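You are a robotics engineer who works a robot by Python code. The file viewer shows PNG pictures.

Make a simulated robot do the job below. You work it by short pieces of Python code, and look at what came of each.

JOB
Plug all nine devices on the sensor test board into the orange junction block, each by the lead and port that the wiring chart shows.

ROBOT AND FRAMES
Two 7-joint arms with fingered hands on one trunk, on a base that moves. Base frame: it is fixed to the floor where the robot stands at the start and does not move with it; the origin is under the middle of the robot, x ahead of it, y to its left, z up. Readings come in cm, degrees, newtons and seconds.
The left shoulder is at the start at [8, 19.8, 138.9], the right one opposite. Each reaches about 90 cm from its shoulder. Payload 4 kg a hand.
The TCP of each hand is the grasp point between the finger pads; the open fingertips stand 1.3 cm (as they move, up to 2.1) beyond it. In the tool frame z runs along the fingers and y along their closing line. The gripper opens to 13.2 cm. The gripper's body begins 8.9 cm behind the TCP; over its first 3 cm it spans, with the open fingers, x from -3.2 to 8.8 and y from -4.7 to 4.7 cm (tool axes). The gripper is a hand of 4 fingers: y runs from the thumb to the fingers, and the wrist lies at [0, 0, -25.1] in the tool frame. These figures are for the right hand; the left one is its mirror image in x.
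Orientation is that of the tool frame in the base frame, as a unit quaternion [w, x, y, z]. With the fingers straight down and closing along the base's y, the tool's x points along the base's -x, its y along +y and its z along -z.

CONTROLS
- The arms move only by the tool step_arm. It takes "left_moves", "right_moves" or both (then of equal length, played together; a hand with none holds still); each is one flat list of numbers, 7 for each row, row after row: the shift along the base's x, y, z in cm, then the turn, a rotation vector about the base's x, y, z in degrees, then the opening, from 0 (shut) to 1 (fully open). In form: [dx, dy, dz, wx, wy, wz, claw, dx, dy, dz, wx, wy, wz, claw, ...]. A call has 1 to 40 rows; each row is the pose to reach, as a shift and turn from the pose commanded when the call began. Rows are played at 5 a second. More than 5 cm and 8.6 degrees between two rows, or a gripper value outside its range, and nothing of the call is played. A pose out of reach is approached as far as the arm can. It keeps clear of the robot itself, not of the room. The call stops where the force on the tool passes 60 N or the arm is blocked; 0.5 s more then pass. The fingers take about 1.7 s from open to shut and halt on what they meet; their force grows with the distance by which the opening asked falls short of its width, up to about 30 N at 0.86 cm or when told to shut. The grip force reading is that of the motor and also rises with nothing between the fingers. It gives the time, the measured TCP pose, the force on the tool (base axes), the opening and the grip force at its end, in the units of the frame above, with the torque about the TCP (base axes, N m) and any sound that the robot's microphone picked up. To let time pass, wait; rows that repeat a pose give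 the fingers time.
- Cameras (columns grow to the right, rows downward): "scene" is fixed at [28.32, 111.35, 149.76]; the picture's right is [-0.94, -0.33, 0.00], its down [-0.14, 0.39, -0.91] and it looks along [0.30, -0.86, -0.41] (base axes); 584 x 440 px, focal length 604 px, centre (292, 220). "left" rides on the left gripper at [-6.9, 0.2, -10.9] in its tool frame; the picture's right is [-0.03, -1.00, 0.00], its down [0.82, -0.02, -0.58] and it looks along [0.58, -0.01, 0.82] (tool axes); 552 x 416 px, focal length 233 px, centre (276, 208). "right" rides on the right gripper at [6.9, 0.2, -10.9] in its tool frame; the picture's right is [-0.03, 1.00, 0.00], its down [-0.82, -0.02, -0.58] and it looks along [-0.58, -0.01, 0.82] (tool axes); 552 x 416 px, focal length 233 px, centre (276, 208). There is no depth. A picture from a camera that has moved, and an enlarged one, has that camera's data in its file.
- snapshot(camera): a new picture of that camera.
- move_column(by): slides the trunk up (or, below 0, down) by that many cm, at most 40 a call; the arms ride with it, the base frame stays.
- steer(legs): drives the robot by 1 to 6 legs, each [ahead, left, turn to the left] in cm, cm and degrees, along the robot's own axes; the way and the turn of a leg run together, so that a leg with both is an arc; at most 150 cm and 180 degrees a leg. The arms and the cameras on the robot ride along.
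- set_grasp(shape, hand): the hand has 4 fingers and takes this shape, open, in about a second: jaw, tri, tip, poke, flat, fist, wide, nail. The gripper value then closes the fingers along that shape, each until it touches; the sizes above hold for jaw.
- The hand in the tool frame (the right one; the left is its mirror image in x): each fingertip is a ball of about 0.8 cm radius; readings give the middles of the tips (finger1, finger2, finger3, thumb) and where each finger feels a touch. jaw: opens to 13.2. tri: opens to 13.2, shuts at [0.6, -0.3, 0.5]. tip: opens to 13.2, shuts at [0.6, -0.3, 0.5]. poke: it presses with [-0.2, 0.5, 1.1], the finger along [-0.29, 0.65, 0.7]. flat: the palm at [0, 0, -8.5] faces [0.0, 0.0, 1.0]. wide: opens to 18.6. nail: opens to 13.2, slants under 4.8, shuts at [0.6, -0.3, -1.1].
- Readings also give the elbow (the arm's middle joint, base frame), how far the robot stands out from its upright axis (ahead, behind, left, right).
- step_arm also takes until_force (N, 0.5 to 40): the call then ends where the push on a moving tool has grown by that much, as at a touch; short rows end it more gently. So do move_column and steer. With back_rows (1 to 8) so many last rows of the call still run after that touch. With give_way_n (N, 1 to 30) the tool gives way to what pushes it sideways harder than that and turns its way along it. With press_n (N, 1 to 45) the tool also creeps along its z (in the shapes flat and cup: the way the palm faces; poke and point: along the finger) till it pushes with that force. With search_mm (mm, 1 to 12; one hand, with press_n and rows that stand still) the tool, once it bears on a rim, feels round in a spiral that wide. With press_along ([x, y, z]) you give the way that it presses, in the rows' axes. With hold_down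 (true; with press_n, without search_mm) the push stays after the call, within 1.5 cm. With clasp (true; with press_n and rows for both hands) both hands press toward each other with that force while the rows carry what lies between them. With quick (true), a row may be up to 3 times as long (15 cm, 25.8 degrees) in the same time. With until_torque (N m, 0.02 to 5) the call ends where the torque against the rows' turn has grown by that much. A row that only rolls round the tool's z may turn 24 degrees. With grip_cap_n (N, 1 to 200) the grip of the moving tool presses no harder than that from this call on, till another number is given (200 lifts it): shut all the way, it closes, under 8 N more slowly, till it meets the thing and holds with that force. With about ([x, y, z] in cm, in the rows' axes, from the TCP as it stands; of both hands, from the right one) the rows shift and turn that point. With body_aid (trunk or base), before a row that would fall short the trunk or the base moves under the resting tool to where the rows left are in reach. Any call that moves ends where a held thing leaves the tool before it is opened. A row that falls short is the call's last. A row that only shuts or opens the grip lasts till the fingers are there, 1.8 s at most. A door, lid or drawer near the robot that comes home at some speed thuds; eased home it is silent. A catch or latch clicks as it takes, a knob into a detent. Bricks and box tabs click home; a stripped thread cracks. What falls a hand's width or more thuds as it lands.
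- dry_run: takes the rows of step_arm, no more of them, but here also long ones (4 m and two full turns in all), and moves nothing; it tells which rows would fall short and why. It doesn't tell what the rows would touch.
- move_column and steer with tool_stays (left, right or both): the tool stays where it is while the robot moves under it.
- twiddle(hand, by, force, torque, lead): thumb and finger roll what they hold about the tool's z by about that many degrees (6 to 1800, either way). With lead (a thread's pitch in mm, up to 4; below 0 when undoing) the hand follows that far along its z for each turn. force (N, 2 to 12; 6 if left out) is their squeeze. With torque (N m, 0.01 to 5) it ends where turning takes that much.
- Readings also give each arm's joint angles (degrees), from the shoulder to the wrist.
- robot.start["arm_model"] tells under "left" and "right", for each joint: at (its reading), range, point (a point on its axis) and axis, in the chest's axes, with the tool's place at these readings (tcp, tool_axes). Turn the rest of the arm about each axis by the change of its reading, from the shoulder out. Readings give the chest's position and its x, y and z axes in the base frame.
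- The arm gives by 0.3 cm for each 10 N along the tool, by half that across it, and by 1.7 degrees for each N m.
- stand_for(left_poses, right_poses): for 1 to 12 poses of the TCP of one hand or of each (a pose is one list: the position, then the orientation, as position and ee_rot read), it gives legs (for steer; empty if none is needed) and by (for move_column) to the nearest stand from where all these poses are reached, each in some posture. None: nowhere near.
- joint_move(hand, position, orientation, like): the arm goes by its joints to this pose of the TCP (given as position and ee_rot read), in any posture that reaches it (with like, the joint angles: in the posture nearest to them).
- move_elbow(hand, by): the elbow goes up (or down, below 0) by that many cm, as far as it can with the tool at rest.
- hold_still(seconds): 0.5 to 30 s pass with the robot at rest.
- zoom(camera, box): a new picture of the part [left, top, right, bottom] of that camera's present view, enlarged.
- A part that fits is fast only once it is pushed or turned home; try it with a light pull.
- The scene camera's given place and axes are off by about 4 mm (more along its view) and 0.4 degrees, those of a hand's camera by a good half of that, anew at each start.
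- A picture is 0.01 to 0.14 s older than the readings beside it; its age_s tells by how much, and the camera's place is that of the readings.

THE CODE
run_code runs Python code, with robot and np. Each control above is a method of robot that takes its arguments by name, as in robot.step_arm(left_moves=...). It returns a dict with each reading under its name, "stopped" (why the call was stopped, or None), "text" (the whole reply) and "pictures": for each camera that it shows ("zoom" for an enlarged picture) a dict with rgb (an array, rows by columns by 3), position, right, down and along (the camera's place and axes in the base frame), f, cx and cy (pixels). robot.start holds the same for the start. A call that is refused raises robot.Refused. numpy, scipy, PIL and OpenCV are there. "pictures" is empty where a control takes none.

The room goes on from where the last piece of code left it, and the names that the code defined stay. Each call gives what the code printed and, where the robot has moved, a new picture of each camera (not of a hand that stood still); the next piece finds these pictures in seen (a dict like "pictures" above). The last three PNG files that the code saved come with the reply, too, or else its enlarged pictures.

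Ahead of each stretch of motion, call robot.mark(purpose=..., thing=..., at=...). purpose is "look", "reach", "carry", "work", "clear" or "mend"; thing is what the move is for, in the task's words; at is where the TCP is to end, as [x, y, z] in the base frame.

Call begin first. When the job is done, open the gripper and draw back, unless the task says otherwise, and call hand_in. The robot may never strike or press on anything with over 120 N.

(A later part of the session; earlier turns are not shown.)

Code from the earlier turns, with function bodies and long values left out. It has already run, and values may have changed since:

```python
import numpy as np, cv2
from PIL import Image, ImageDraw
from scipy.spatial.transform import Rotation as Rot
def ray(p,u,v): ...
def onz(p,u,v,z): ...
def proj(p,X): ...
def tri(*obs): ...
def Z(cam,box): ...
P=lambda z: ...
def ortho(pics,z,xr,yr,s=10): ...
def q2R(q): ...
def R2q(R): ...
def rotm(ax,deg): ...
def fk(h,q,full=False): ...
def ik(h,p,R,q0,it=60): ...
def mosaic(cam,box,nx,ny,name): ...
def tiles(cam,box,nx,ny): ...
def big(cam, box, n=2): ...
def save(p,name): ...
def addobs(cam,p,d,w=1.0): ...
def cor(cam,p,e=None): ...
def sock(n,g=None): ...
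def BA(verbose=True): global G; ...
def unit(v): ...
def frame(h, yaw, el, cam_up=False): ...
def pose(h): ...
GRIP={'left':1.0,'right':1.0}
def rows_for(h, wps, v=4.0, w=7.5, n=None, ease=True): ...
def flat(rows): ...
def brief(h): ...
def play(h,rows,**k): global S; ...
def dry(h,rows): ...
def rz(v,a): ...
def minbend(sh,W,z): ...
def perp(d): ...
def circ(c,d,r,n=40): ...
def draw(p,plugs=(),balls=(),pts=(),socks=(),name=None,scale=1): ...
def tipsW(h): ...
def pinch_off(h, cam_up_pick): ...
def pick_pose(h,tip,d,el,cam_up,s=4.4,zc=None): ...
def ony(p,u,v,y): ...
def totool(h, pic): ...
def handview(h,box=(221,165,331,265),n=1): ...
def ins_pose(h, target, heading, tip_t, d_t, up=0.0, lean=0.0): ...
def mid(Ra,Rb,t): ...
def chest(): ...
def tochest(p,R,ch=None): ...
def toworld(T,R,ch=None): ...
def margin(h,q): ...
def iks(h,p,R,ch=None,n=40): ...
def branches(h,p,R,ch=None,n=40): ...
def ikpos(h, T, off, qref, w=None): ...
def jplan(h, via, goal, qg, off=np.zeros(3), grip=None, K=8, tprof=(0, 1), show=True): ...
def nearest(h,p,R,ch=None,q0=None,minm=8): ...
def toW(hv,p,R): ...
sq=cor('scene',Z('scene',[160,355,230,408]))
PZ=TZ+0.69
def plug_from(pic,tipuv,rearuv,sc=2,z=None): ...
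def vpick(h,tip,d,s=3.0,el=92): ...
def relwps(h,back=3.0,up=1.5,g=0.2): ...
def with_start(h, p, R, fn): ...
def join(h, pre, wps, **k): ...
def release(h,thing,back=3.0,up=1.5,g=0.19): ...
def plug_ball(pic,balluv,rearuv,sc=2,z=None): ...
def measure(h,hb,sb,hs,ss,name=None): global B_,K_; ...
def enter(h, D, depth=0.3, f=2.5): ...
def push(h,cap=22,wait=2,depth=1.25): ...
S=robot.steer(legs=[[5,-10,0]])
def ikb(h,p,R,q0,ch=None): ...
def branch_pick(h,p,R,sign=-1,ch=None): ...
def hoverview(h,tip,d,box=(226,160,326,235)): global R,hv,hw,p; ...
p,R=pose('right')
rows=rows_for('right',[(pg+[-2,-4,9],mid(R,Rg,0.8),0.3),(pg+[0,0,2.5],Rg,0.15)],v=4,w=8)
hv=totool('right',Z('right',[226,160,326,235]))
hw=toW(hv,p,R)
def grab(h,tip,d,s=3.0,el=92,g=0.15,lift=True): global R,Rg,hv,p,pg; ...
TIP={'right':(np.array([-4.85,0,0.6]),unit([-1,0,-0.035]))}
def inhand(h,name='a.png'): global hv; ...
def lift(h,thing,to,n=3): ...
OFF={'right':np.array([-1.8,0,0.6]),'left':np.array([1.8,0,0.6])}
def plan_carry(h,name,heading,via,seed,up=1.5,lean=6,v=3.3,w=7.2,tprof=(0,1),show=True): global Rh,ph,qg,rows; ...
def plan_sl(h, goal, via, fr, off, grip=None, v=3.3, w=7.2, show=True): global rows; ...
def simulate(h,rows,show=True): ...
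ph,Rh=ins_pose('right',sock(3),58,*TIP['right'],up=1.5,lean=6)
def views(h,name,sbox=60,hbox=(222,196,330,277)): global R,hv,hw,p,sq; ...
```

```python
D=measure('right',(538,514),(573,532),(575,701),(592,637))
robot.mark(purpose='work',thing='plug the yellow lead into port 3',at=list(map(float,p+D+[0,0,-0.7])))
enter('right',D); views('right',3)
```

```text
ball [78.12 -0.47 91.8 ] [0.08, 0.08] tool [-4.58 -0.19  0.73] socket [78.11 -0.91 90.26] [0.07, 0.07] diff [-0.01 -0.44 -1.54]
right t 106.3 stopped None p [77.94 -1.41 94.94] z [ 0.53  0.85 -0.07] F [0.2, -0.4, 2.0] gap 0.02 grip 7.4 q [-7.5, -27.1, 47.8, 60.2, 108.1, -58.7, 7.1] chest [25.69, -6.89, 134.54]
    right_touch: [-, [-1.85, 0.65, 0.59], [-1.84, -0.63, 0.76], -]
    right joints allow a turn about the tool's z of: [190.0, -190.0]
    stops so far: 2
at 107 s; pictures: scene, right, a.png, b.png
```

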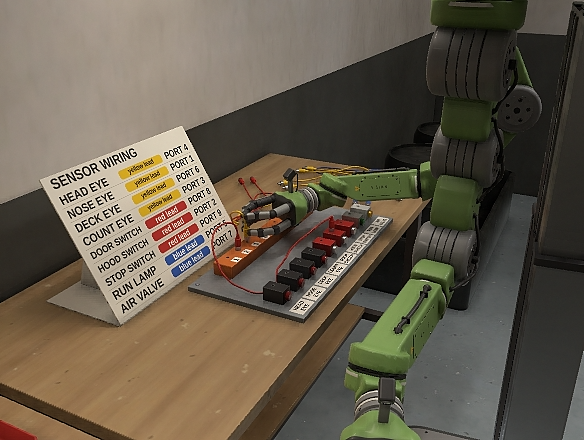

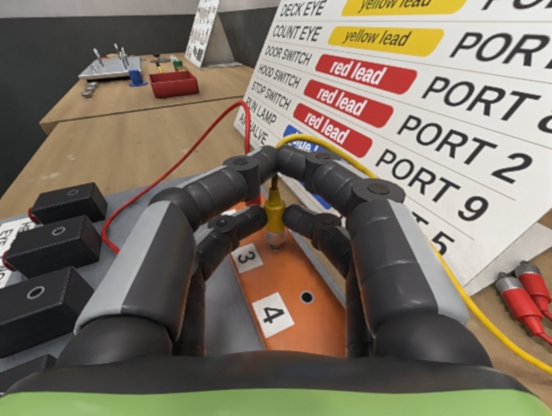

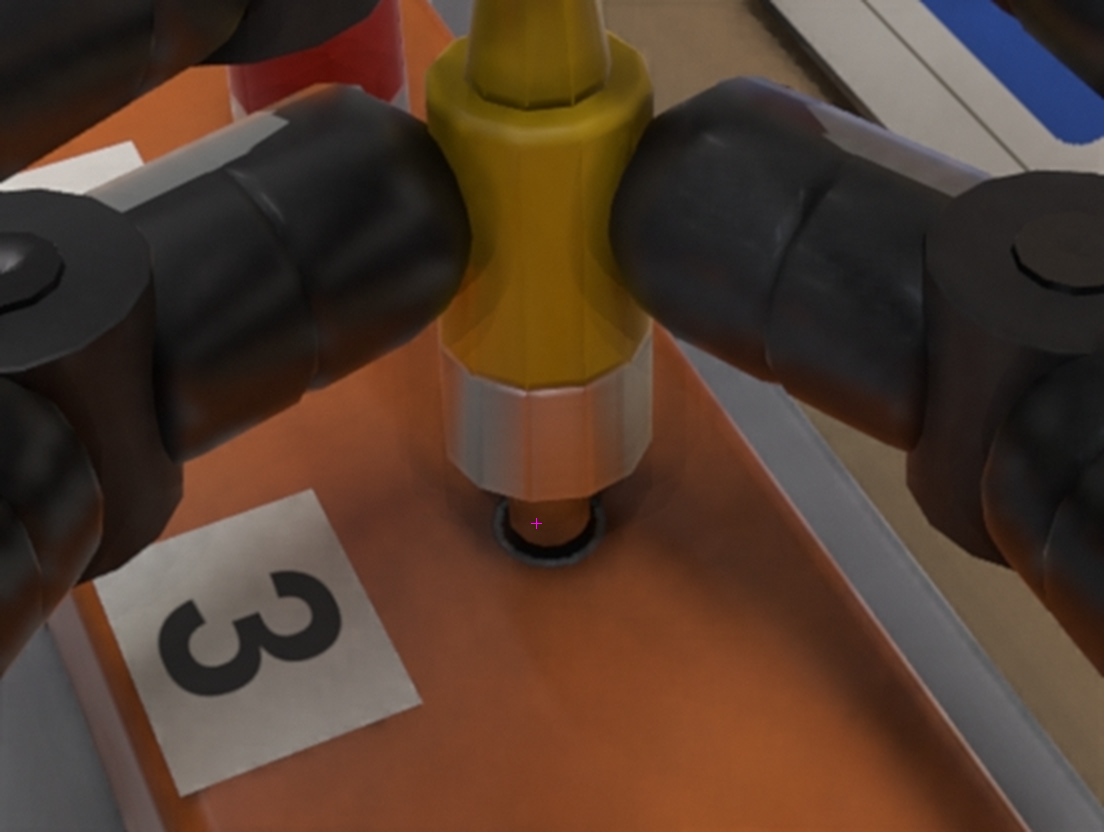

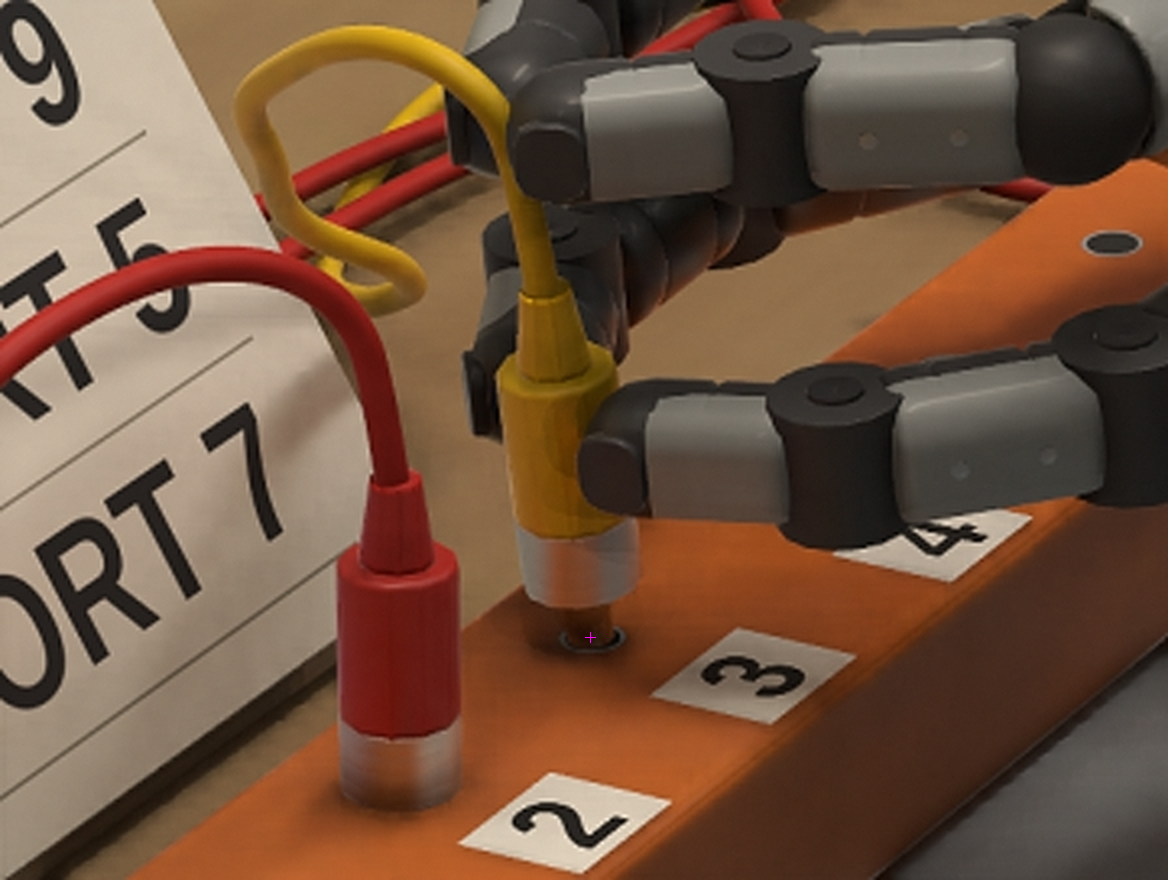

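```python
def push(h,name,cap=20,wait=2,depth=1.25,k=0.7):
    p0,R0=pose(h)
    c_=sock(name)-(p0+R0@(OFF[h]+[0,0,0.1])); c_[2]=0; c_=c_*k; n=np.linalg.norm(c_); c_=c_*min(1,0.35/max(n,1e-6)); print('centre by',c_)
    zs=np.arange(0.2,depth+0.01,0.21)
    rows=[[0,0,0,0,0,0,0]]*wait+[[*(c_*min(1,(i+1)/3)+[0,0,-z]),0,0,0,0] for i,z in enumerate(zs)]
    play(h,rows,until_force=14,grip_cap_n=cap); print('moved',pose(h)[0]-p0,S[h+'_fingertips'])
    return 'snap' in S['text']
ok=push('right',3); views('right',3)
```

```text
centre by [-0.12  0.    0.  ]
right t 110.6 stopped None p [77.84 -1.49 93.8 ] z [ 0.53  0.84 -0.07] F [-1.7, -3.9, 4.8] gap 0.02 grip 4.5 q [-7.3, -26.0, 45.9, 59.2, 109.5, -59.0, 4.9] chest [25.65, -6.94, 134.52]
    right_touch: [-, [-2.01, 0.54, 0.92], [-2.0, -0.53, 0.89], -]
    right joints allow a turn about the tool's z of: [190.0, -180.0]
    stops so far: 2
moved [-0.1  -0.08 -1.14] [[1.83, 0.57, 0.62], [-1.78, 0.9, 0.4], [-1.78, -0.89, 0.26], [1.89, -0.19, 0.57]]
at 111 s; pictures: scene, right, a.png, b.png
```

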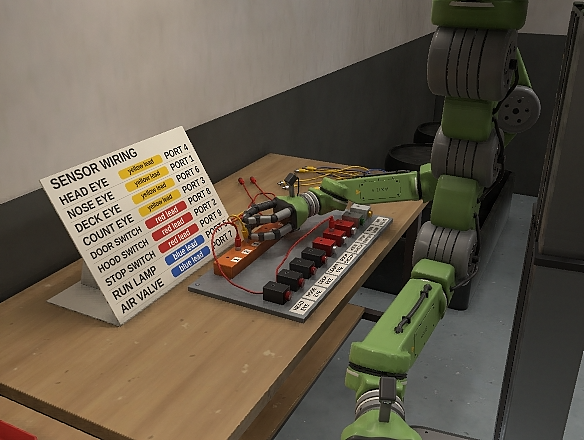

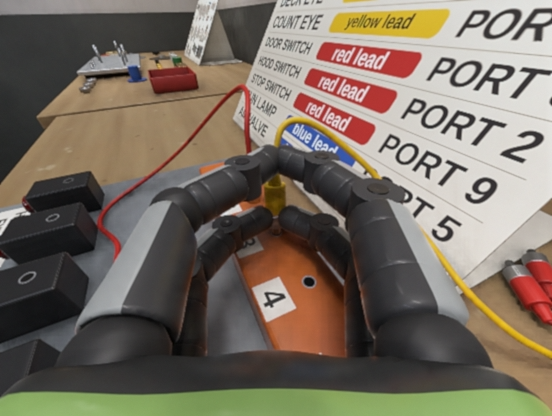

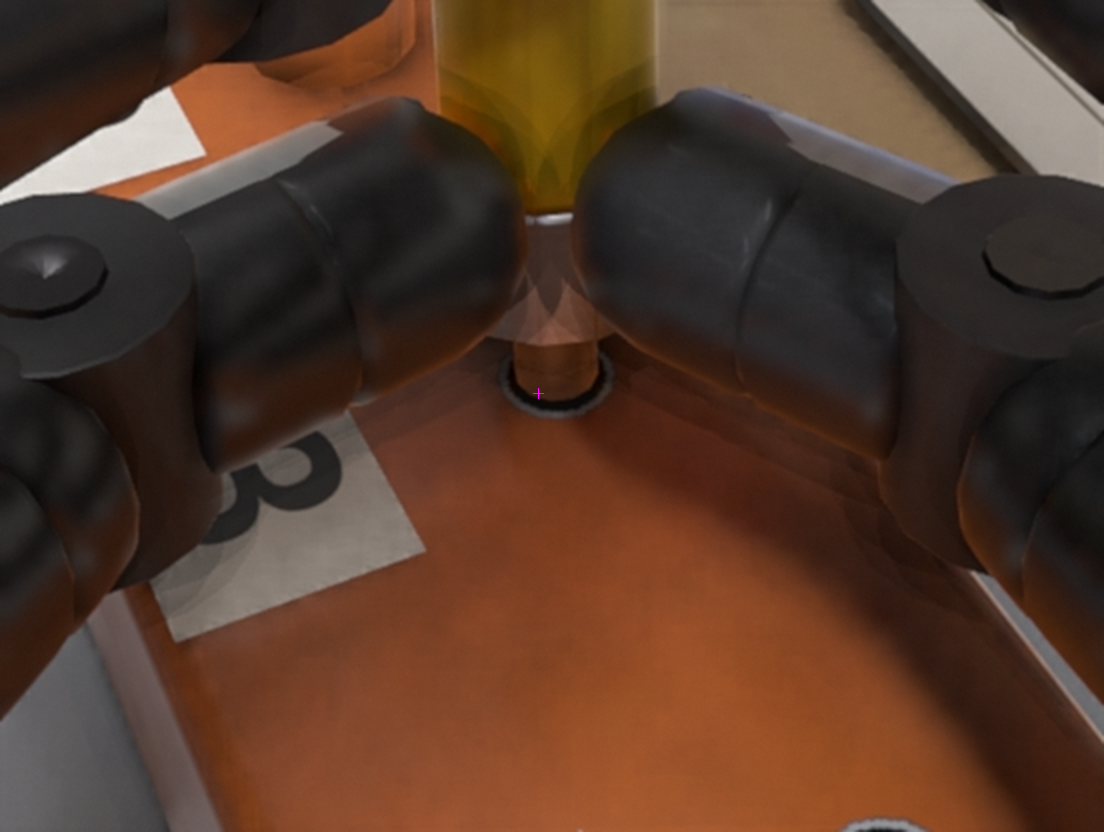

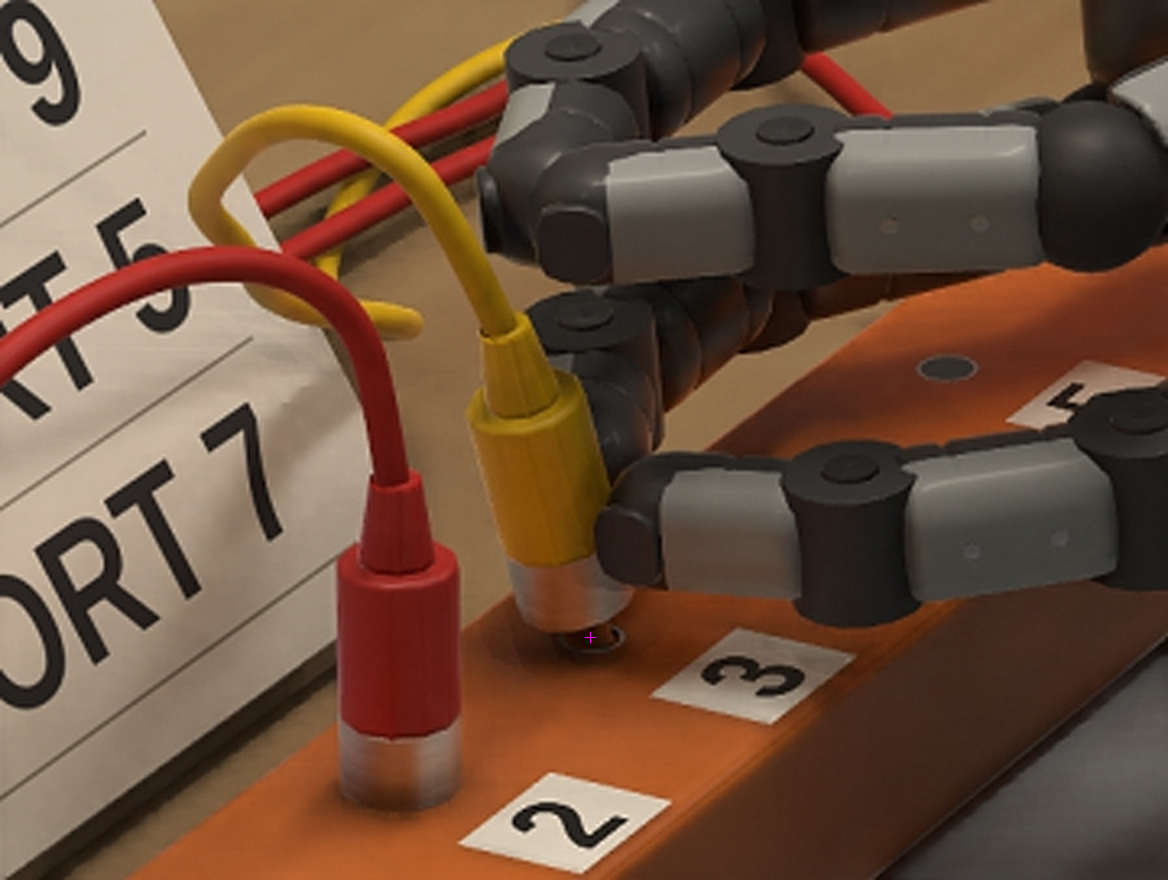

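```python
robot.mark(purpose='mend',thing='yellow plug in port 3: grip it centrally',at=list(map(float,p+R[:,2]*0.6+[0,0,1.1])))
f_=unit([R[0,2],R[1,2],0])
play('right',[[0,0,0.1,0,0,0,0.14],[*(f_*0.3+[0,0,0.6]),0,0,0,0.14],[*(f_*0.6+[0,0,1.0]),0,0,0,0.14]])
views('right',3,hbox=(222,180,330,261))
```

```text
right t 111.9 stopped None p [78.11 -0.8  94.49] z [ 0.53  0.84 -0.07] F [-0.1, -0.5, -0.1] gap 2.0 grip 0.1 q [-8.3, -26.0, 46.9, 59.5, 108.2, -57.8, 6.3] chest [25.74, -6.78, 134.54]
    right joints allow a turn about the tool's z of: [190.0, -180.0]
    stops so far: 2
at 112 s; pictures: scene, right, a.png, b.png
```

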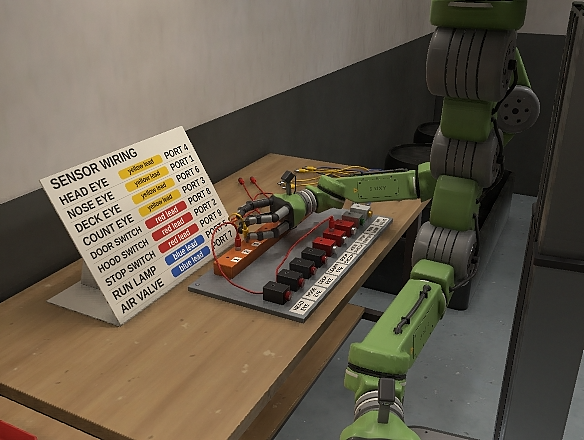

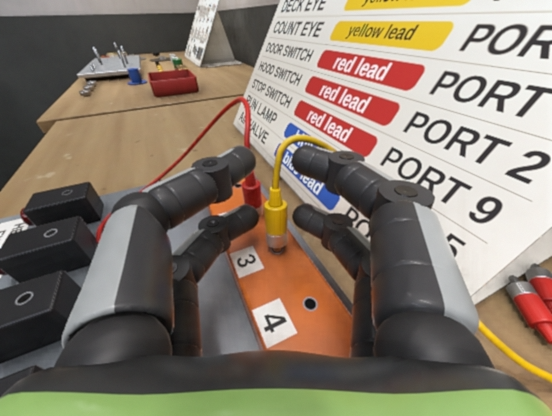

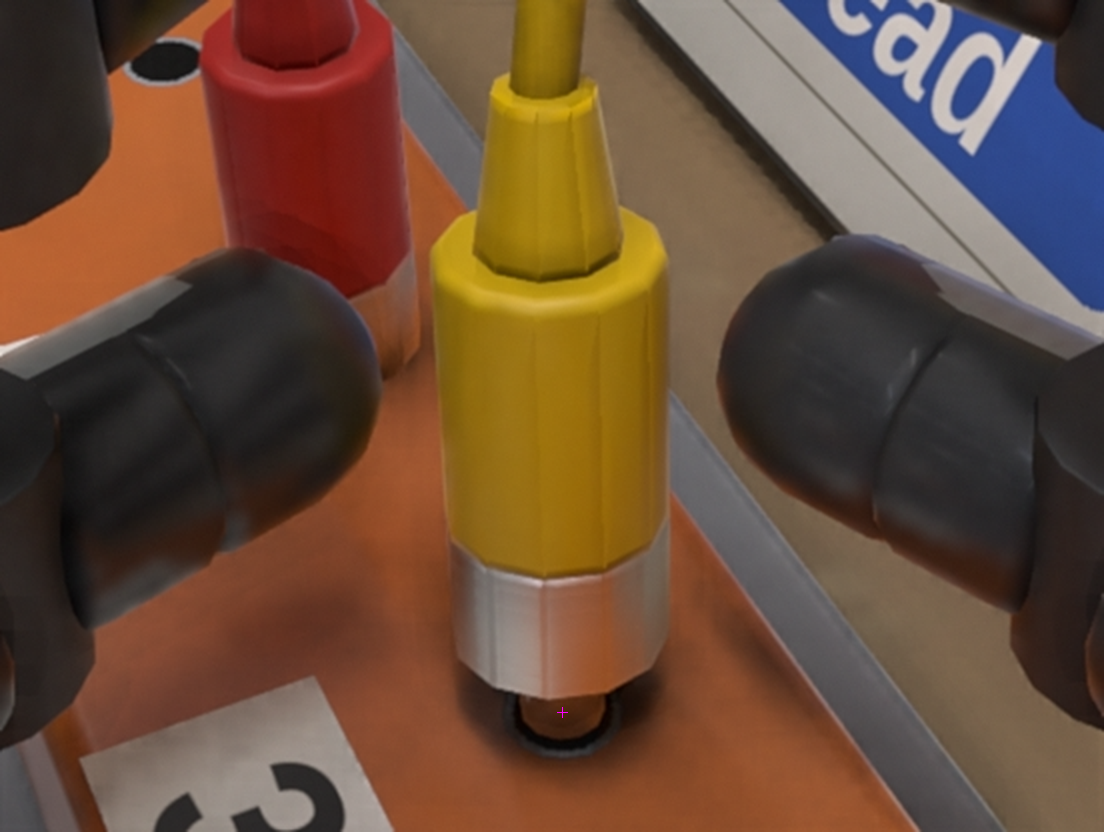

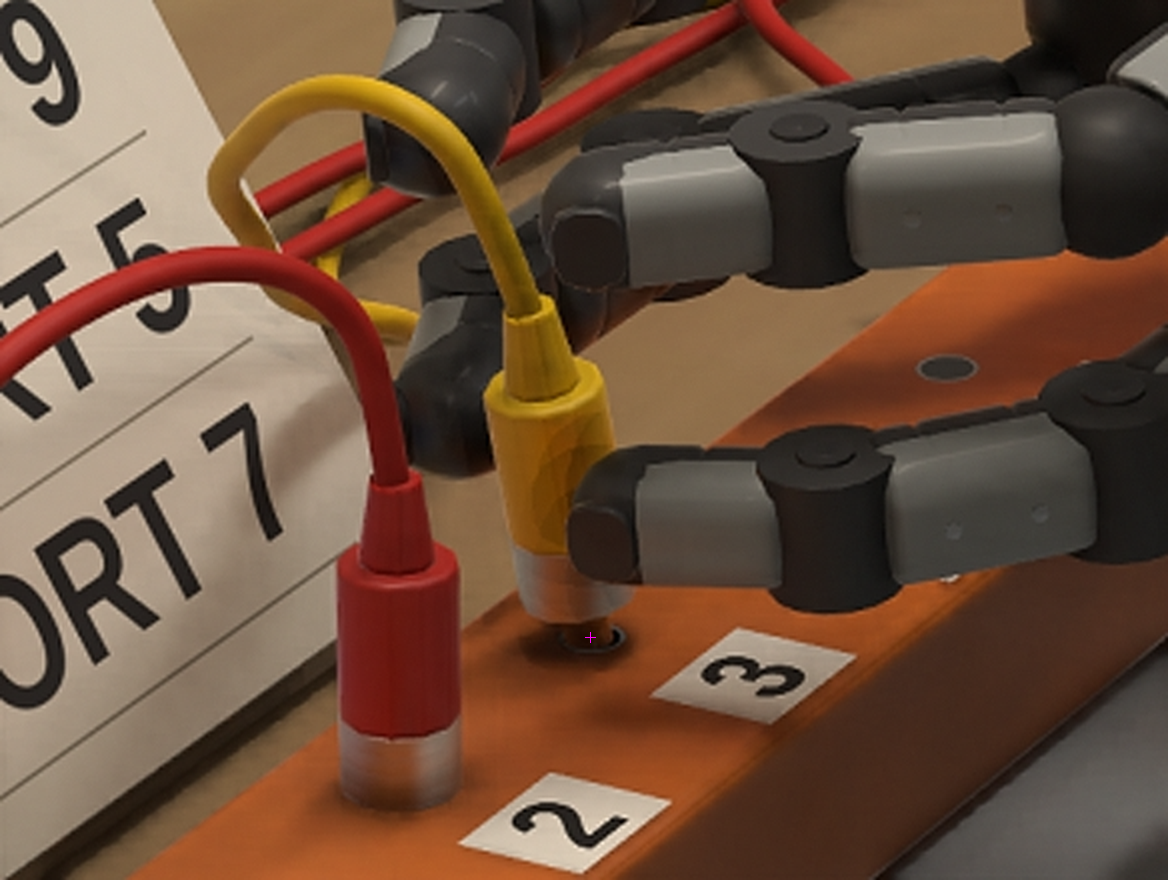

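```python
def regrip_push(h,name,hsh,ssh,hs,ss,cap=22,g=0.14):
    Sh,e=tri((hw,hsh[0]/2,hsh[1]/2),(sq,ssh[0]/2,ssh[1]/2)); K,e2=tri((hw,hs[0]/2,hs[1]/2),(sq,ss[0]/2,ss[1]/2))
    ax=unit(Sh-K); c_=Sh-ax*0.75; off=OFF[h]*[1,1,0]+[0,0,0.42]; m=c_-(p+R@off)
    print('shoulder',Sh,e,'len',np.linalg.norm(Sh-K),'tilt %.1f'%np.degrees(np.arccos(ax[2])),'move',m)
    robot.mark(purpose='work',thing='push the plug home in %s'%name,at=list(map(float,p+m+[0,0,-0.7])))
    play(h,[[*m,0,0,0,g]]*2+[[*m,0,0,0,0]]*3,grip_cap_n=cap); print(S[h+'_fingertips'])
    b_=(K-c_)*[1,1,0]*0.9; p0=pose(h)[0]
    rows=[[*(b_*0.5+[0,0,-0.03]),0,0,0,0],[*(b_*0.9+[0,0,-0.12]),0,0,0,0]]+[[*(b_+[0,0,-z]),0,0,0,0] for z in np.arange(0.3,1.25,0.18)]
    play(h,rows,until_force=15); print('moved',pose(h)[0]-p0)
    return 'snap' in S['text']
ok=regrip_push('right',3,(549,257),(544,384),(563,712),(592,637)); views('right',3,hbox=(222,180,330,261))
```

```text
shoulder [78.34 -0.47 93.58] [0.0, 0.0] len 3.395944377877837 tilt 9.2 move [ 0.01 -0.01  0.17]
right t 114.2 stopped None p [78.25 -0.91 94.89] z [ 0.53  0.84 -0.07] F [0.7, -0.6, 1.1] gap 0.0 grip 21.0 q [-8.2, -26.2, 47.2, 59.8, 107.9, -57.9, 6.8] chest [25.74, -6.81, 134.54]
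    right_touch: [-, [-1.94, 0.69, 0.51], [-1.85, -0.79, 0.52], -]
    right joints allow a turn about the tool's z of: [190.0, -190.0]
    stops so far: 2
[[1.79, 0.44, 0.6], [-1.77, 0.97, 0.41], [-1.77, -1.34, 0.42], [1.98, -0.17, 0.47]]
right t 116.3 stopped None p [78.12 -1.16 94.09] z [ 0.53  0.84 -0.06] F [-0.2, 2.3, 10.1] gap 0.0 grip 21.6 q [-7.6, -25.2, 45.5, 59.1, 110.0, -58.7, 4.7] chest [25.59, -6.85, 134.59]
    right_touch: [-, [-1.79, 0.64, 0.51], [-1.77, -0.83, 0.43], -]
    right joints allow a turn about the tool's z of: [190.0, -180.0]
    heard: snap
    stops so far: 2
moved [-0.13 -0.25 -0.8 ]
at 116 s; pictures: scene, right, a.png, b.png
```

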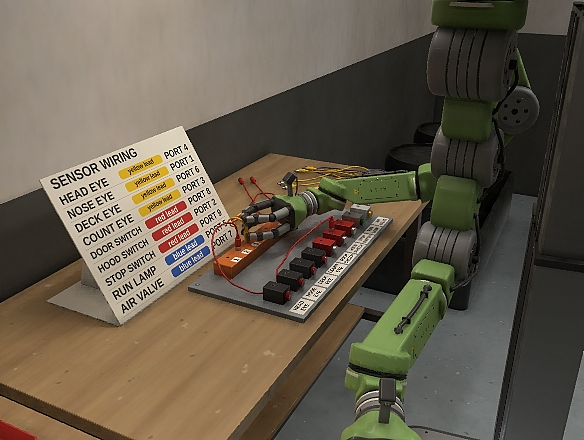

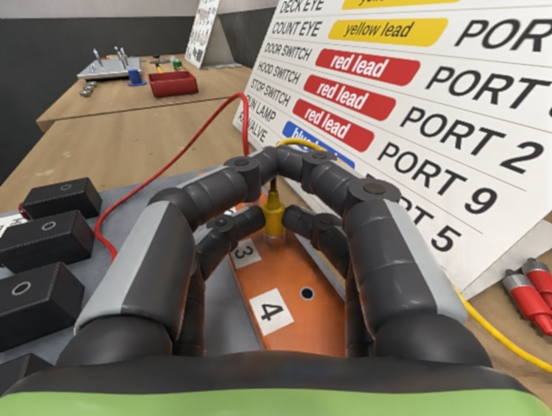

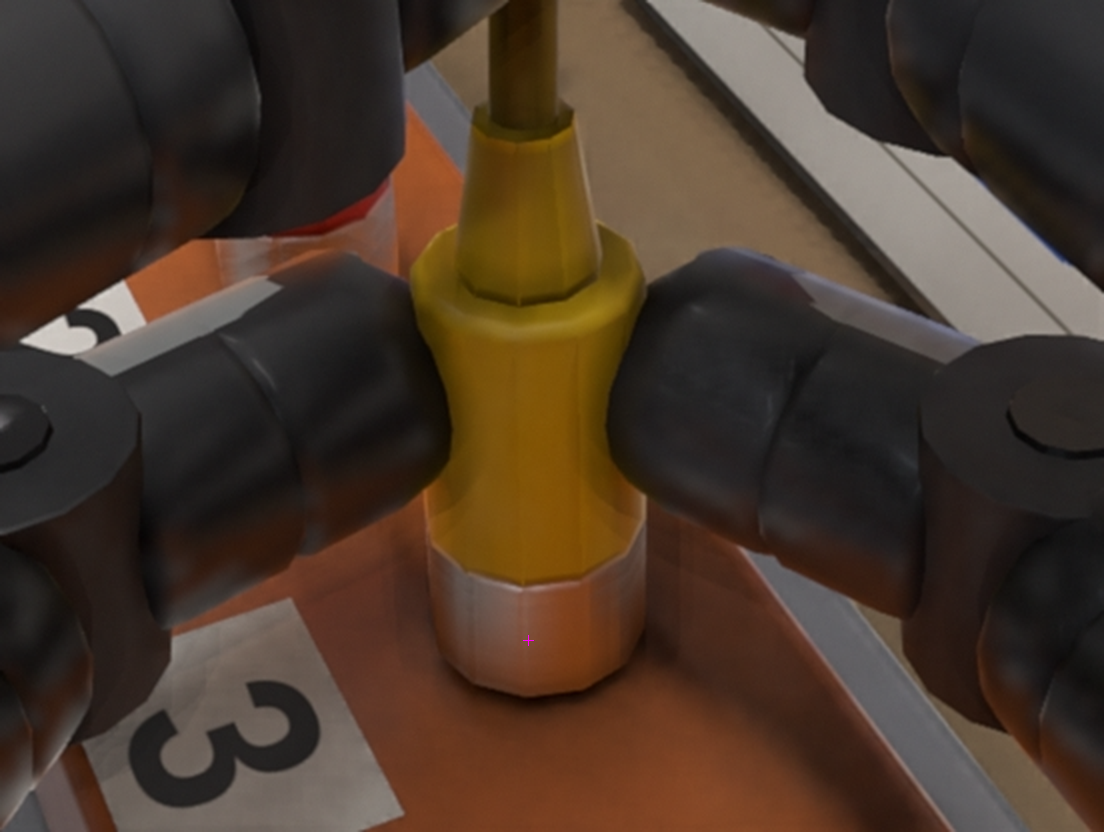

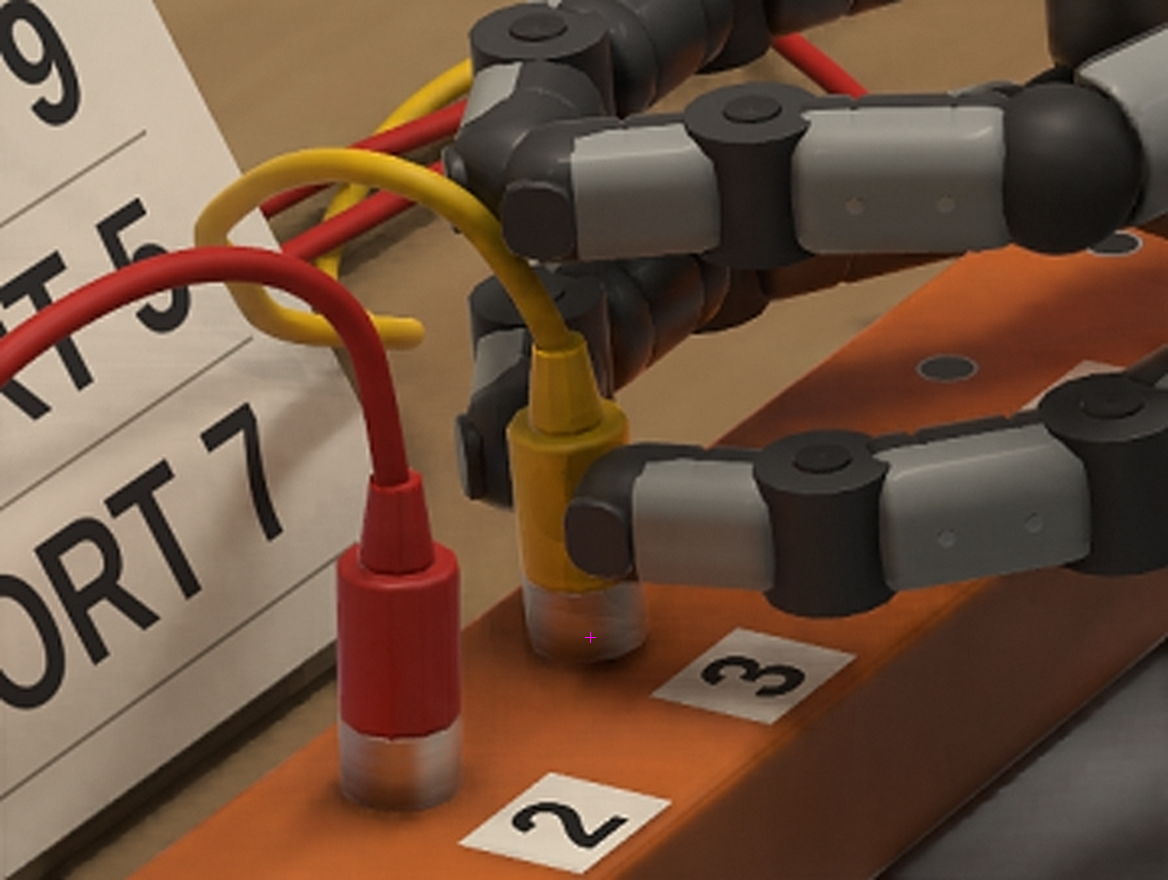

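```python
def release(h,thing,back=4.0,up=6.0,g=0.17):
    p,R=pose(h); f=unit([R[0,2],R[1,2],0])
    robot.mark(purpose='clear',thing=thing,at=list(map(float,p-f*back+[0,0,up])))
    play(h,[[0,0,0.2,0,0,0,g]]+[[*(-f*back*a_+[0,0,up*b_]),0,0,0,g] for a_,b_ in((.15,.06),(.5,.2),(.85,.5),(1,.85),(1,1))])
release('right','yellow plug in port 3')
save(big('scene',[200,150,400,300],2),'a.png')
def jsim(h,qg,n=10):
    q0=np.array(S[h+'_joint angles'],float); c_,C=chest()
    for t in np.linspace(0,1,n+1):
        q=q0+(qg-q0)*t; T,Rt,pts,_=fk(h,q,True); Tw,Rw=toworld(T,Rt); cam=Tw+Rw@np.array([8 if h=='right' else -8,0,-11.5])
        print('%.1f'%t,Tw,'cam',cam,'wrist',C@pts[5]+c_,np.round(q).astype(int))
tipB,dB=np.array([70.4,-46.3,PZ]),unit([np.cos(np.radians(-148)),np.sin(np.radians(-148)),0])
pg,Rg=vpick('right',tipB,dB,el=93.5)
print([np.round(q).astype(int).tolist() for q in branches('right',pg+[0,0,7],Rg)])
qg=nearest('right',pg+[0,0,7],Rg,q0=np.array([20,-20,60,60,135,125,-160])); print(qg); jsim('right',qg)
```

```text
right t 117.9 stopped None p [75.74 -4.77 99.61] z [ 0.53  0.84 -0.07] F [0.7, 0.2, 0.2] gap 2.24 grip 0.0 q [-1.3, -37.3, 54.9, 70.2, 104.4, -66.2, 18.3] chest [25.71, -6.81, 134.61]
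    right joints allow a turn about the tool's z of: [170.0, -200.0]
    stops so far: 2
[[25, -9, 67, 51, 56, -139, 87], [24, -2, 51, 66, 121, 151, 153]]
[ 24.51   1.08  44.76  71.42 117.15 155.1  148.74]
0.0 [75.54 -4.66 99.75] cam [ 69.74 -13.85 108.6 ] wrist [ 62.16 -25.86 101.65] [ -1 -37  55  70 104 -66  18]
0.1 [ 84.17 -12.25 104.4 ] cam [ 76.46 -21.81 111.13] wrist [ 64.01 -27.2  103.01] [  1 -33  54  70 106 -44  31]
0.2 [ 89.83 -22.3  107.63] cam [ 79.69 -31.17 111.46] wrist [ 65.73 -28.69 104.47] [  4 -30  53  70 107 -22  44]
0.3 [ 92.1  -33.21 108.96] cam [ 79.64 -39.56 109.59] wrist [ 67.3  -30.33 106.04] [  6 -26  52  71 108   0  57]
0.4 [ 91.22 -43.3  108.23] cam [ 77.48 -45.18 106.22] wrist [ 68.71 -32.11 107.71] [  9 -22  51  71 110  22  70]
0.5 [ 87.96 -51.13 105.69] cam [ 74.86 -47.31 102.51] wrist [ 69.95 -34.   109.48] [ 12 -18  50  71 111  44  84]
0.6 [ 83.47 -55.72 101.98] cam [ 73.21 -46.46  99.69] wrist [ 71.   -35.99 111.34] [ 14 -14  49  71 112  67  97]
0.7 [ 78.99 -56.72  98.01] cam [ 73.29 -43.94  98.68] wrist [ 71.86 -38.07 113.29] [ 17 -10  48  71 113  89 110]
0.8 [ 75.6  -54.43  94.82] cam [ 75.03 -41.33  99.75] wrist [ 72.51 -40.21 115.32] [ 19  -7  47  71 115 111 123]
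0.9 [ 74.01 -49.7   93.4 ] cam [ 77.78 -39.83 102.6 ] wrist [ 72.95 -42.39 117.43] [ 22  -3  46  71 116 133 136]
1.0 [ 74.44 -43.77  94.53] cam [ 80.63 -39.92 106.49] wrist [ 73.17 -44.6  119.62] [ 25   1  45  71 117 155 149]
at 118 s; pictures: scene, right, a.png
```

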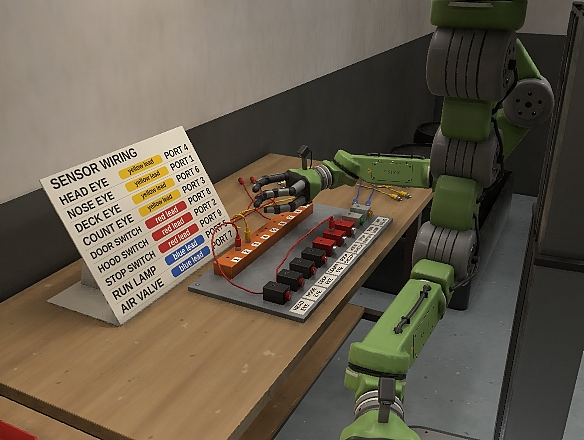

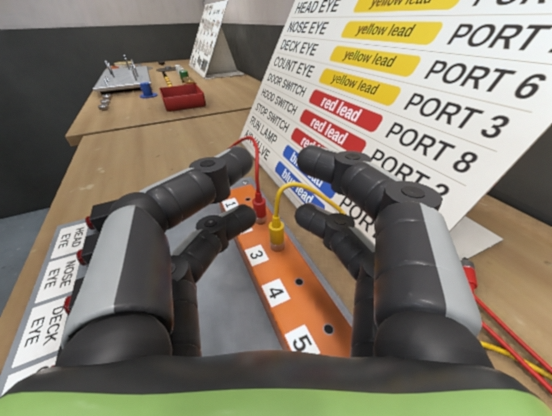

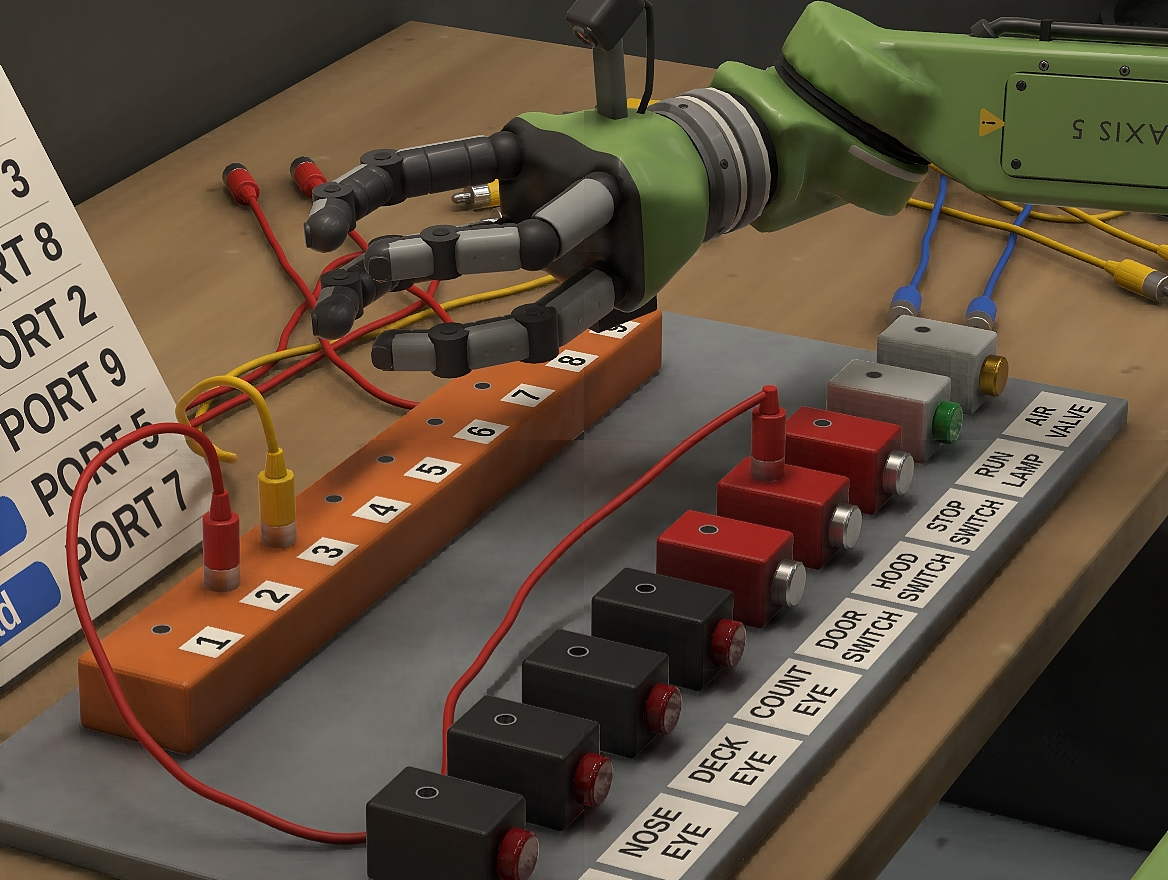

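```python
robot.mark(purpose='reach',thing='yellow lead for COUNT EYE, second plug',at=list(map(float,pg)))
if plan_sl('right',(pg+[0,0,7],Rg),[[77,-14,99.5],[77,-27,98.5],[74.5,-39,96]],[0.45,0.85,0.98],OFF['right'],grip=0.15,v=3.6,w=7.5) or True:
    play('right',rows)
    p,R=pose('right'); T1=toW(totool('right',big('right',[76,0,476,300],2)),p,R); save(T1,'a.png')
    H1=cor('scene',big('scene',[215,145,425,235],2)); save(H1,'b.png')
```

```text
2 [ 76.27  -6.3  100.3 ] wrist [ 62.53 -26.59 105.7 ] elb [ 31.85 -26.47 107.66] [  0 -41  62  72  92 -68  32]  FOLD
3 [ 76.68  -7.81 100.72] wrist [ 62.91 -27.08 109.04] elb [ 32.17 -26.45 108.75] [  1 -44  68  73  83 -72  43]  FOLD
4 [ 77.04  -9.52 101.01] wrist [ 63.54 -27.51 112.14] elb [ 32.9  -26.45 109.8 ] [  2 -45  74  72  76 -77  54]  FOLD
5 [ 77.35 -11.38 101.18] wrist [ 64.39 -27.87 114.96] elb [ 33.96 -26.49 110.81] [  3 -45  79  71  70 -84  63]  FOLD
6 [ 77.59 -13.37 101.24] wrist [ 65.45 -28.17 117.48] elb [ 35.28 -26.57 111.82] [  3 -44  83  68  66 -91  71]  FOLD
7 [ 77.8  -15.57 101.15] wrist [ 66.73 -28.5  119.6 ] elb [ 36.81 -26.67 112.84] [  3 -42  87  64  63 -98  78]  FOLD
9 [ 78.17 -20.83 100.46] wrist [ 69.96 -29.61 122.49] elb [ 40.3  -27.06 114.89] [   5  -34   92   53   59 -113   88] 
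12 [ 77.9  -29.94  98.83] wrist [ 73.97 -33.56 123.36] elb [ 44.41 -28.38 116.81] [  10  -21   91   38   55 -127   93] 
15 [ 75.49 -40.02  96.09] wrist [ 73.86 -41.18 121.11] elb [ 45.36 -30.8  116.22] [  20  -15   85   36   51 -130   86] 
17 [ 74.44 -43.77  94.52] wrist [ 73.14 -44.59 119.57] elb [ 45.43 -31.93 115.51] [  25  -13   81   36   49 -128   80] 
17 rows: every row is in reach
right fingertips at the last pose, as now bent (base frame): [[77.2, -44.4, 94.1], [74.1, -46.2, 93.8], [72.0, -42.9, 93.9], [75.2, -41.0, 94.1]]
right t 122.2 stopped None p [ 74.62 -43.59  94.48] z [ 0.06  0.04 -1.  ] F [-0.2, 0.7, 0.5] gap 1.99 grip 0.1 q [24.3, -14.3, 84.4, 33.8, 48.7, -127.4, 79.7] chest [25.68, -6.79, 134.61]
    right joints allow a turn about the tool's z of: [90.0, -280.0]
    stops so far: 2
at 122 s; pictures: scene, right, a.png, b.png
```

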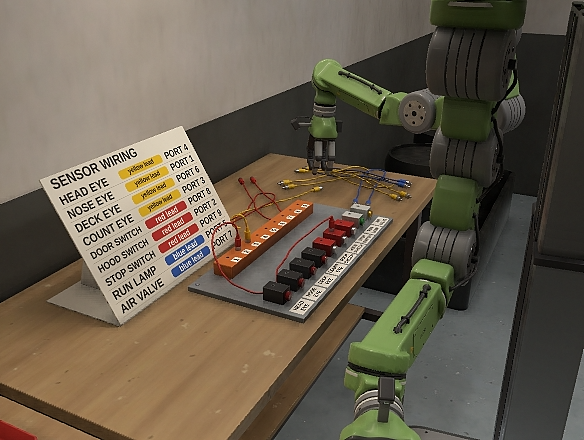

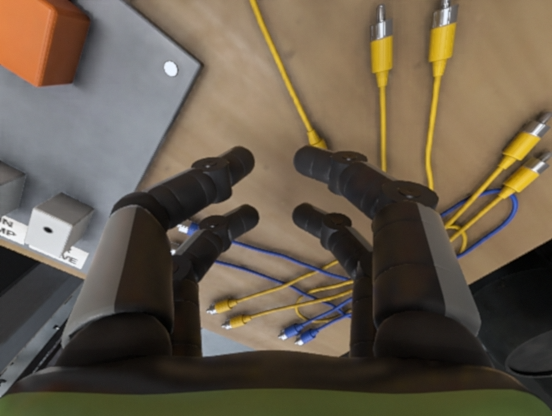

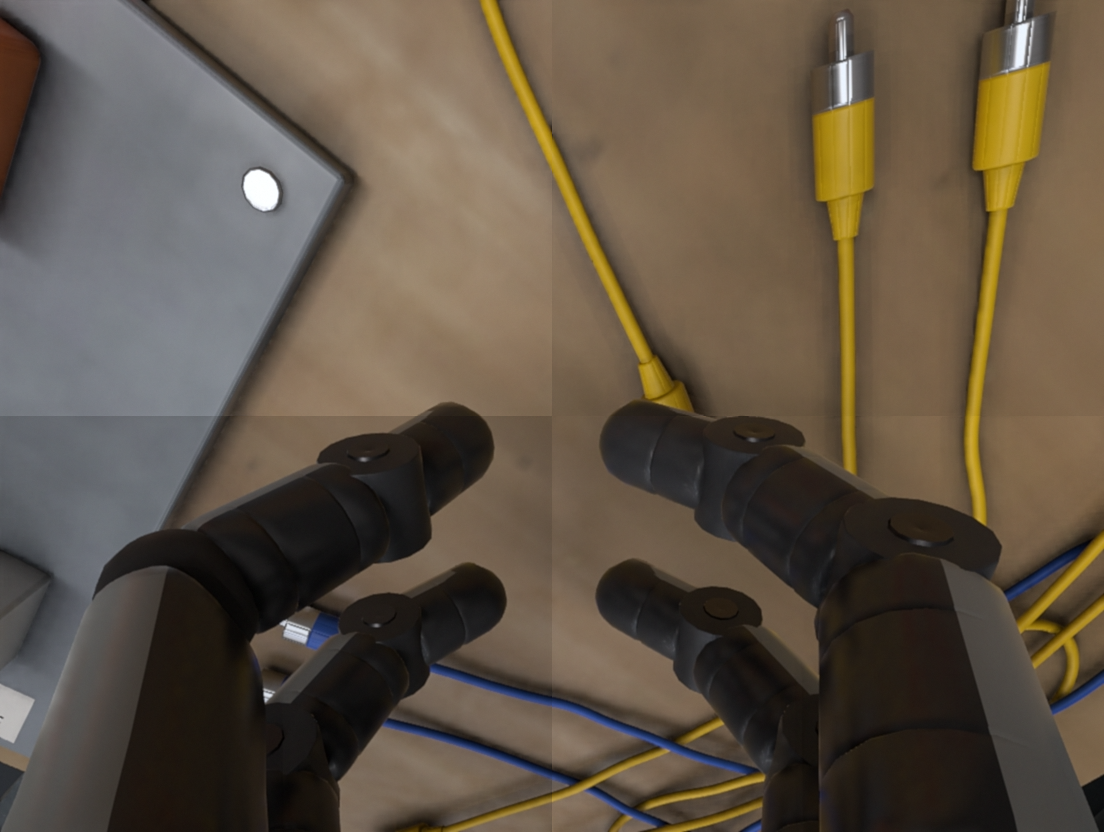

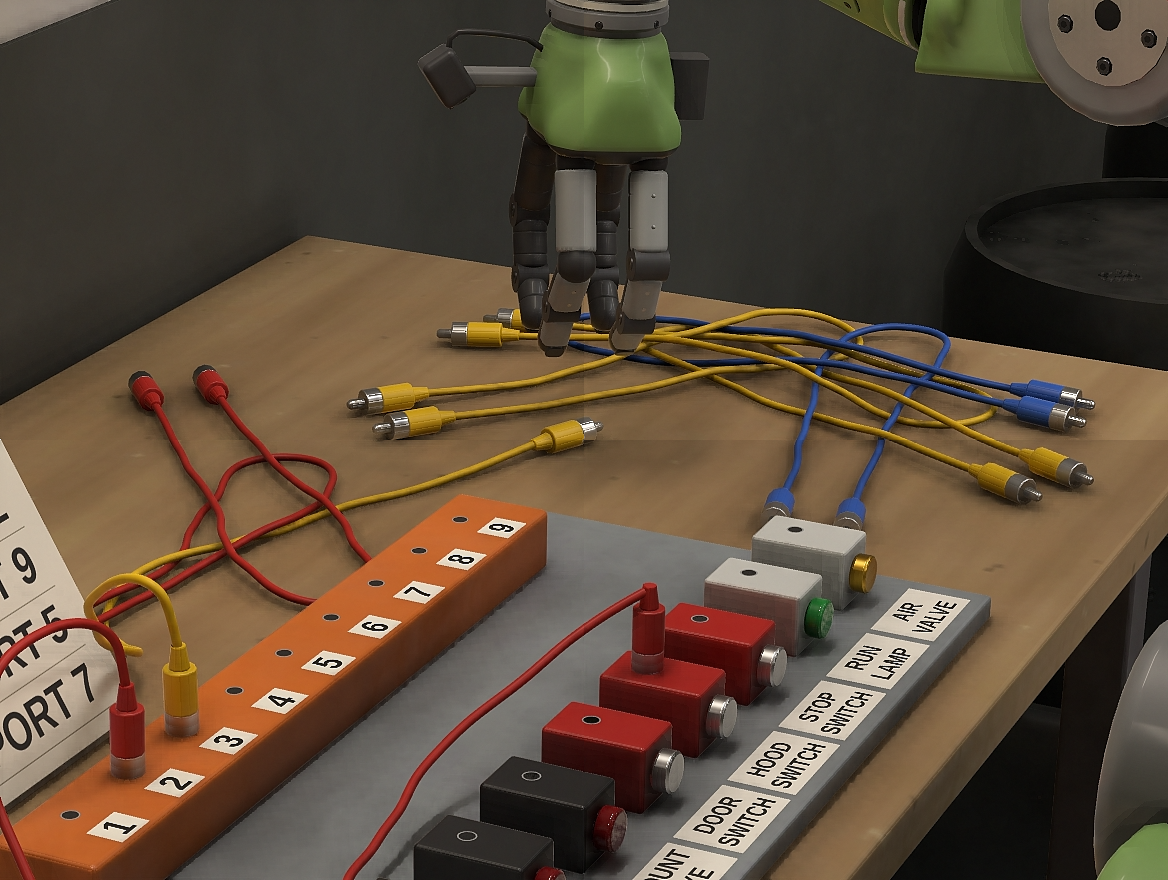

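```python
tipB,dB=plug_ball(H1,(596,427),(536,444),sc=1)
print(onz(T1,651,362,PZ),tipB-4.78*dB)
tipB=tipB+(onz(T1,651,362,PZ)-(tipB-4.78*dB))
pg,Rg=vpick('right',tipB,dB,el=93.5)
play('right',rows_for('right',[(pg+[0,0,2.5],Rg,0.15)],v=2.5,w=6)); hoverview('right',tipB,dB)
Image.fromarray(Z('scene',[215,170,305,238])['rgb']).resize((1168,880),Image.LANCZOS).save('b.png')
```

```text
len 4.37 tip [ 74.8  -49.07  86.67] heading -122.6
[ 77.56 -45.21  86.67] [ 77.38 -45.04  86.67]
right t 124.0 stopped None p [ 77.45 -45.32  90.02] z [ 0.03  0.04 -1.  ] F [0.5, -0.3, -0.2] gap 1.98 grip 0.0 q [24.6, -0.9, 67.0, 32.3, 44.8, -121.1, 50.0] chest [25.69, -6.78, 134.61]
    right joints allow a turn about the tool's z of: [130.0, -240.0]
    stops so far: 2
at 124 s; pictures: scene, right, a.png, b.png
```

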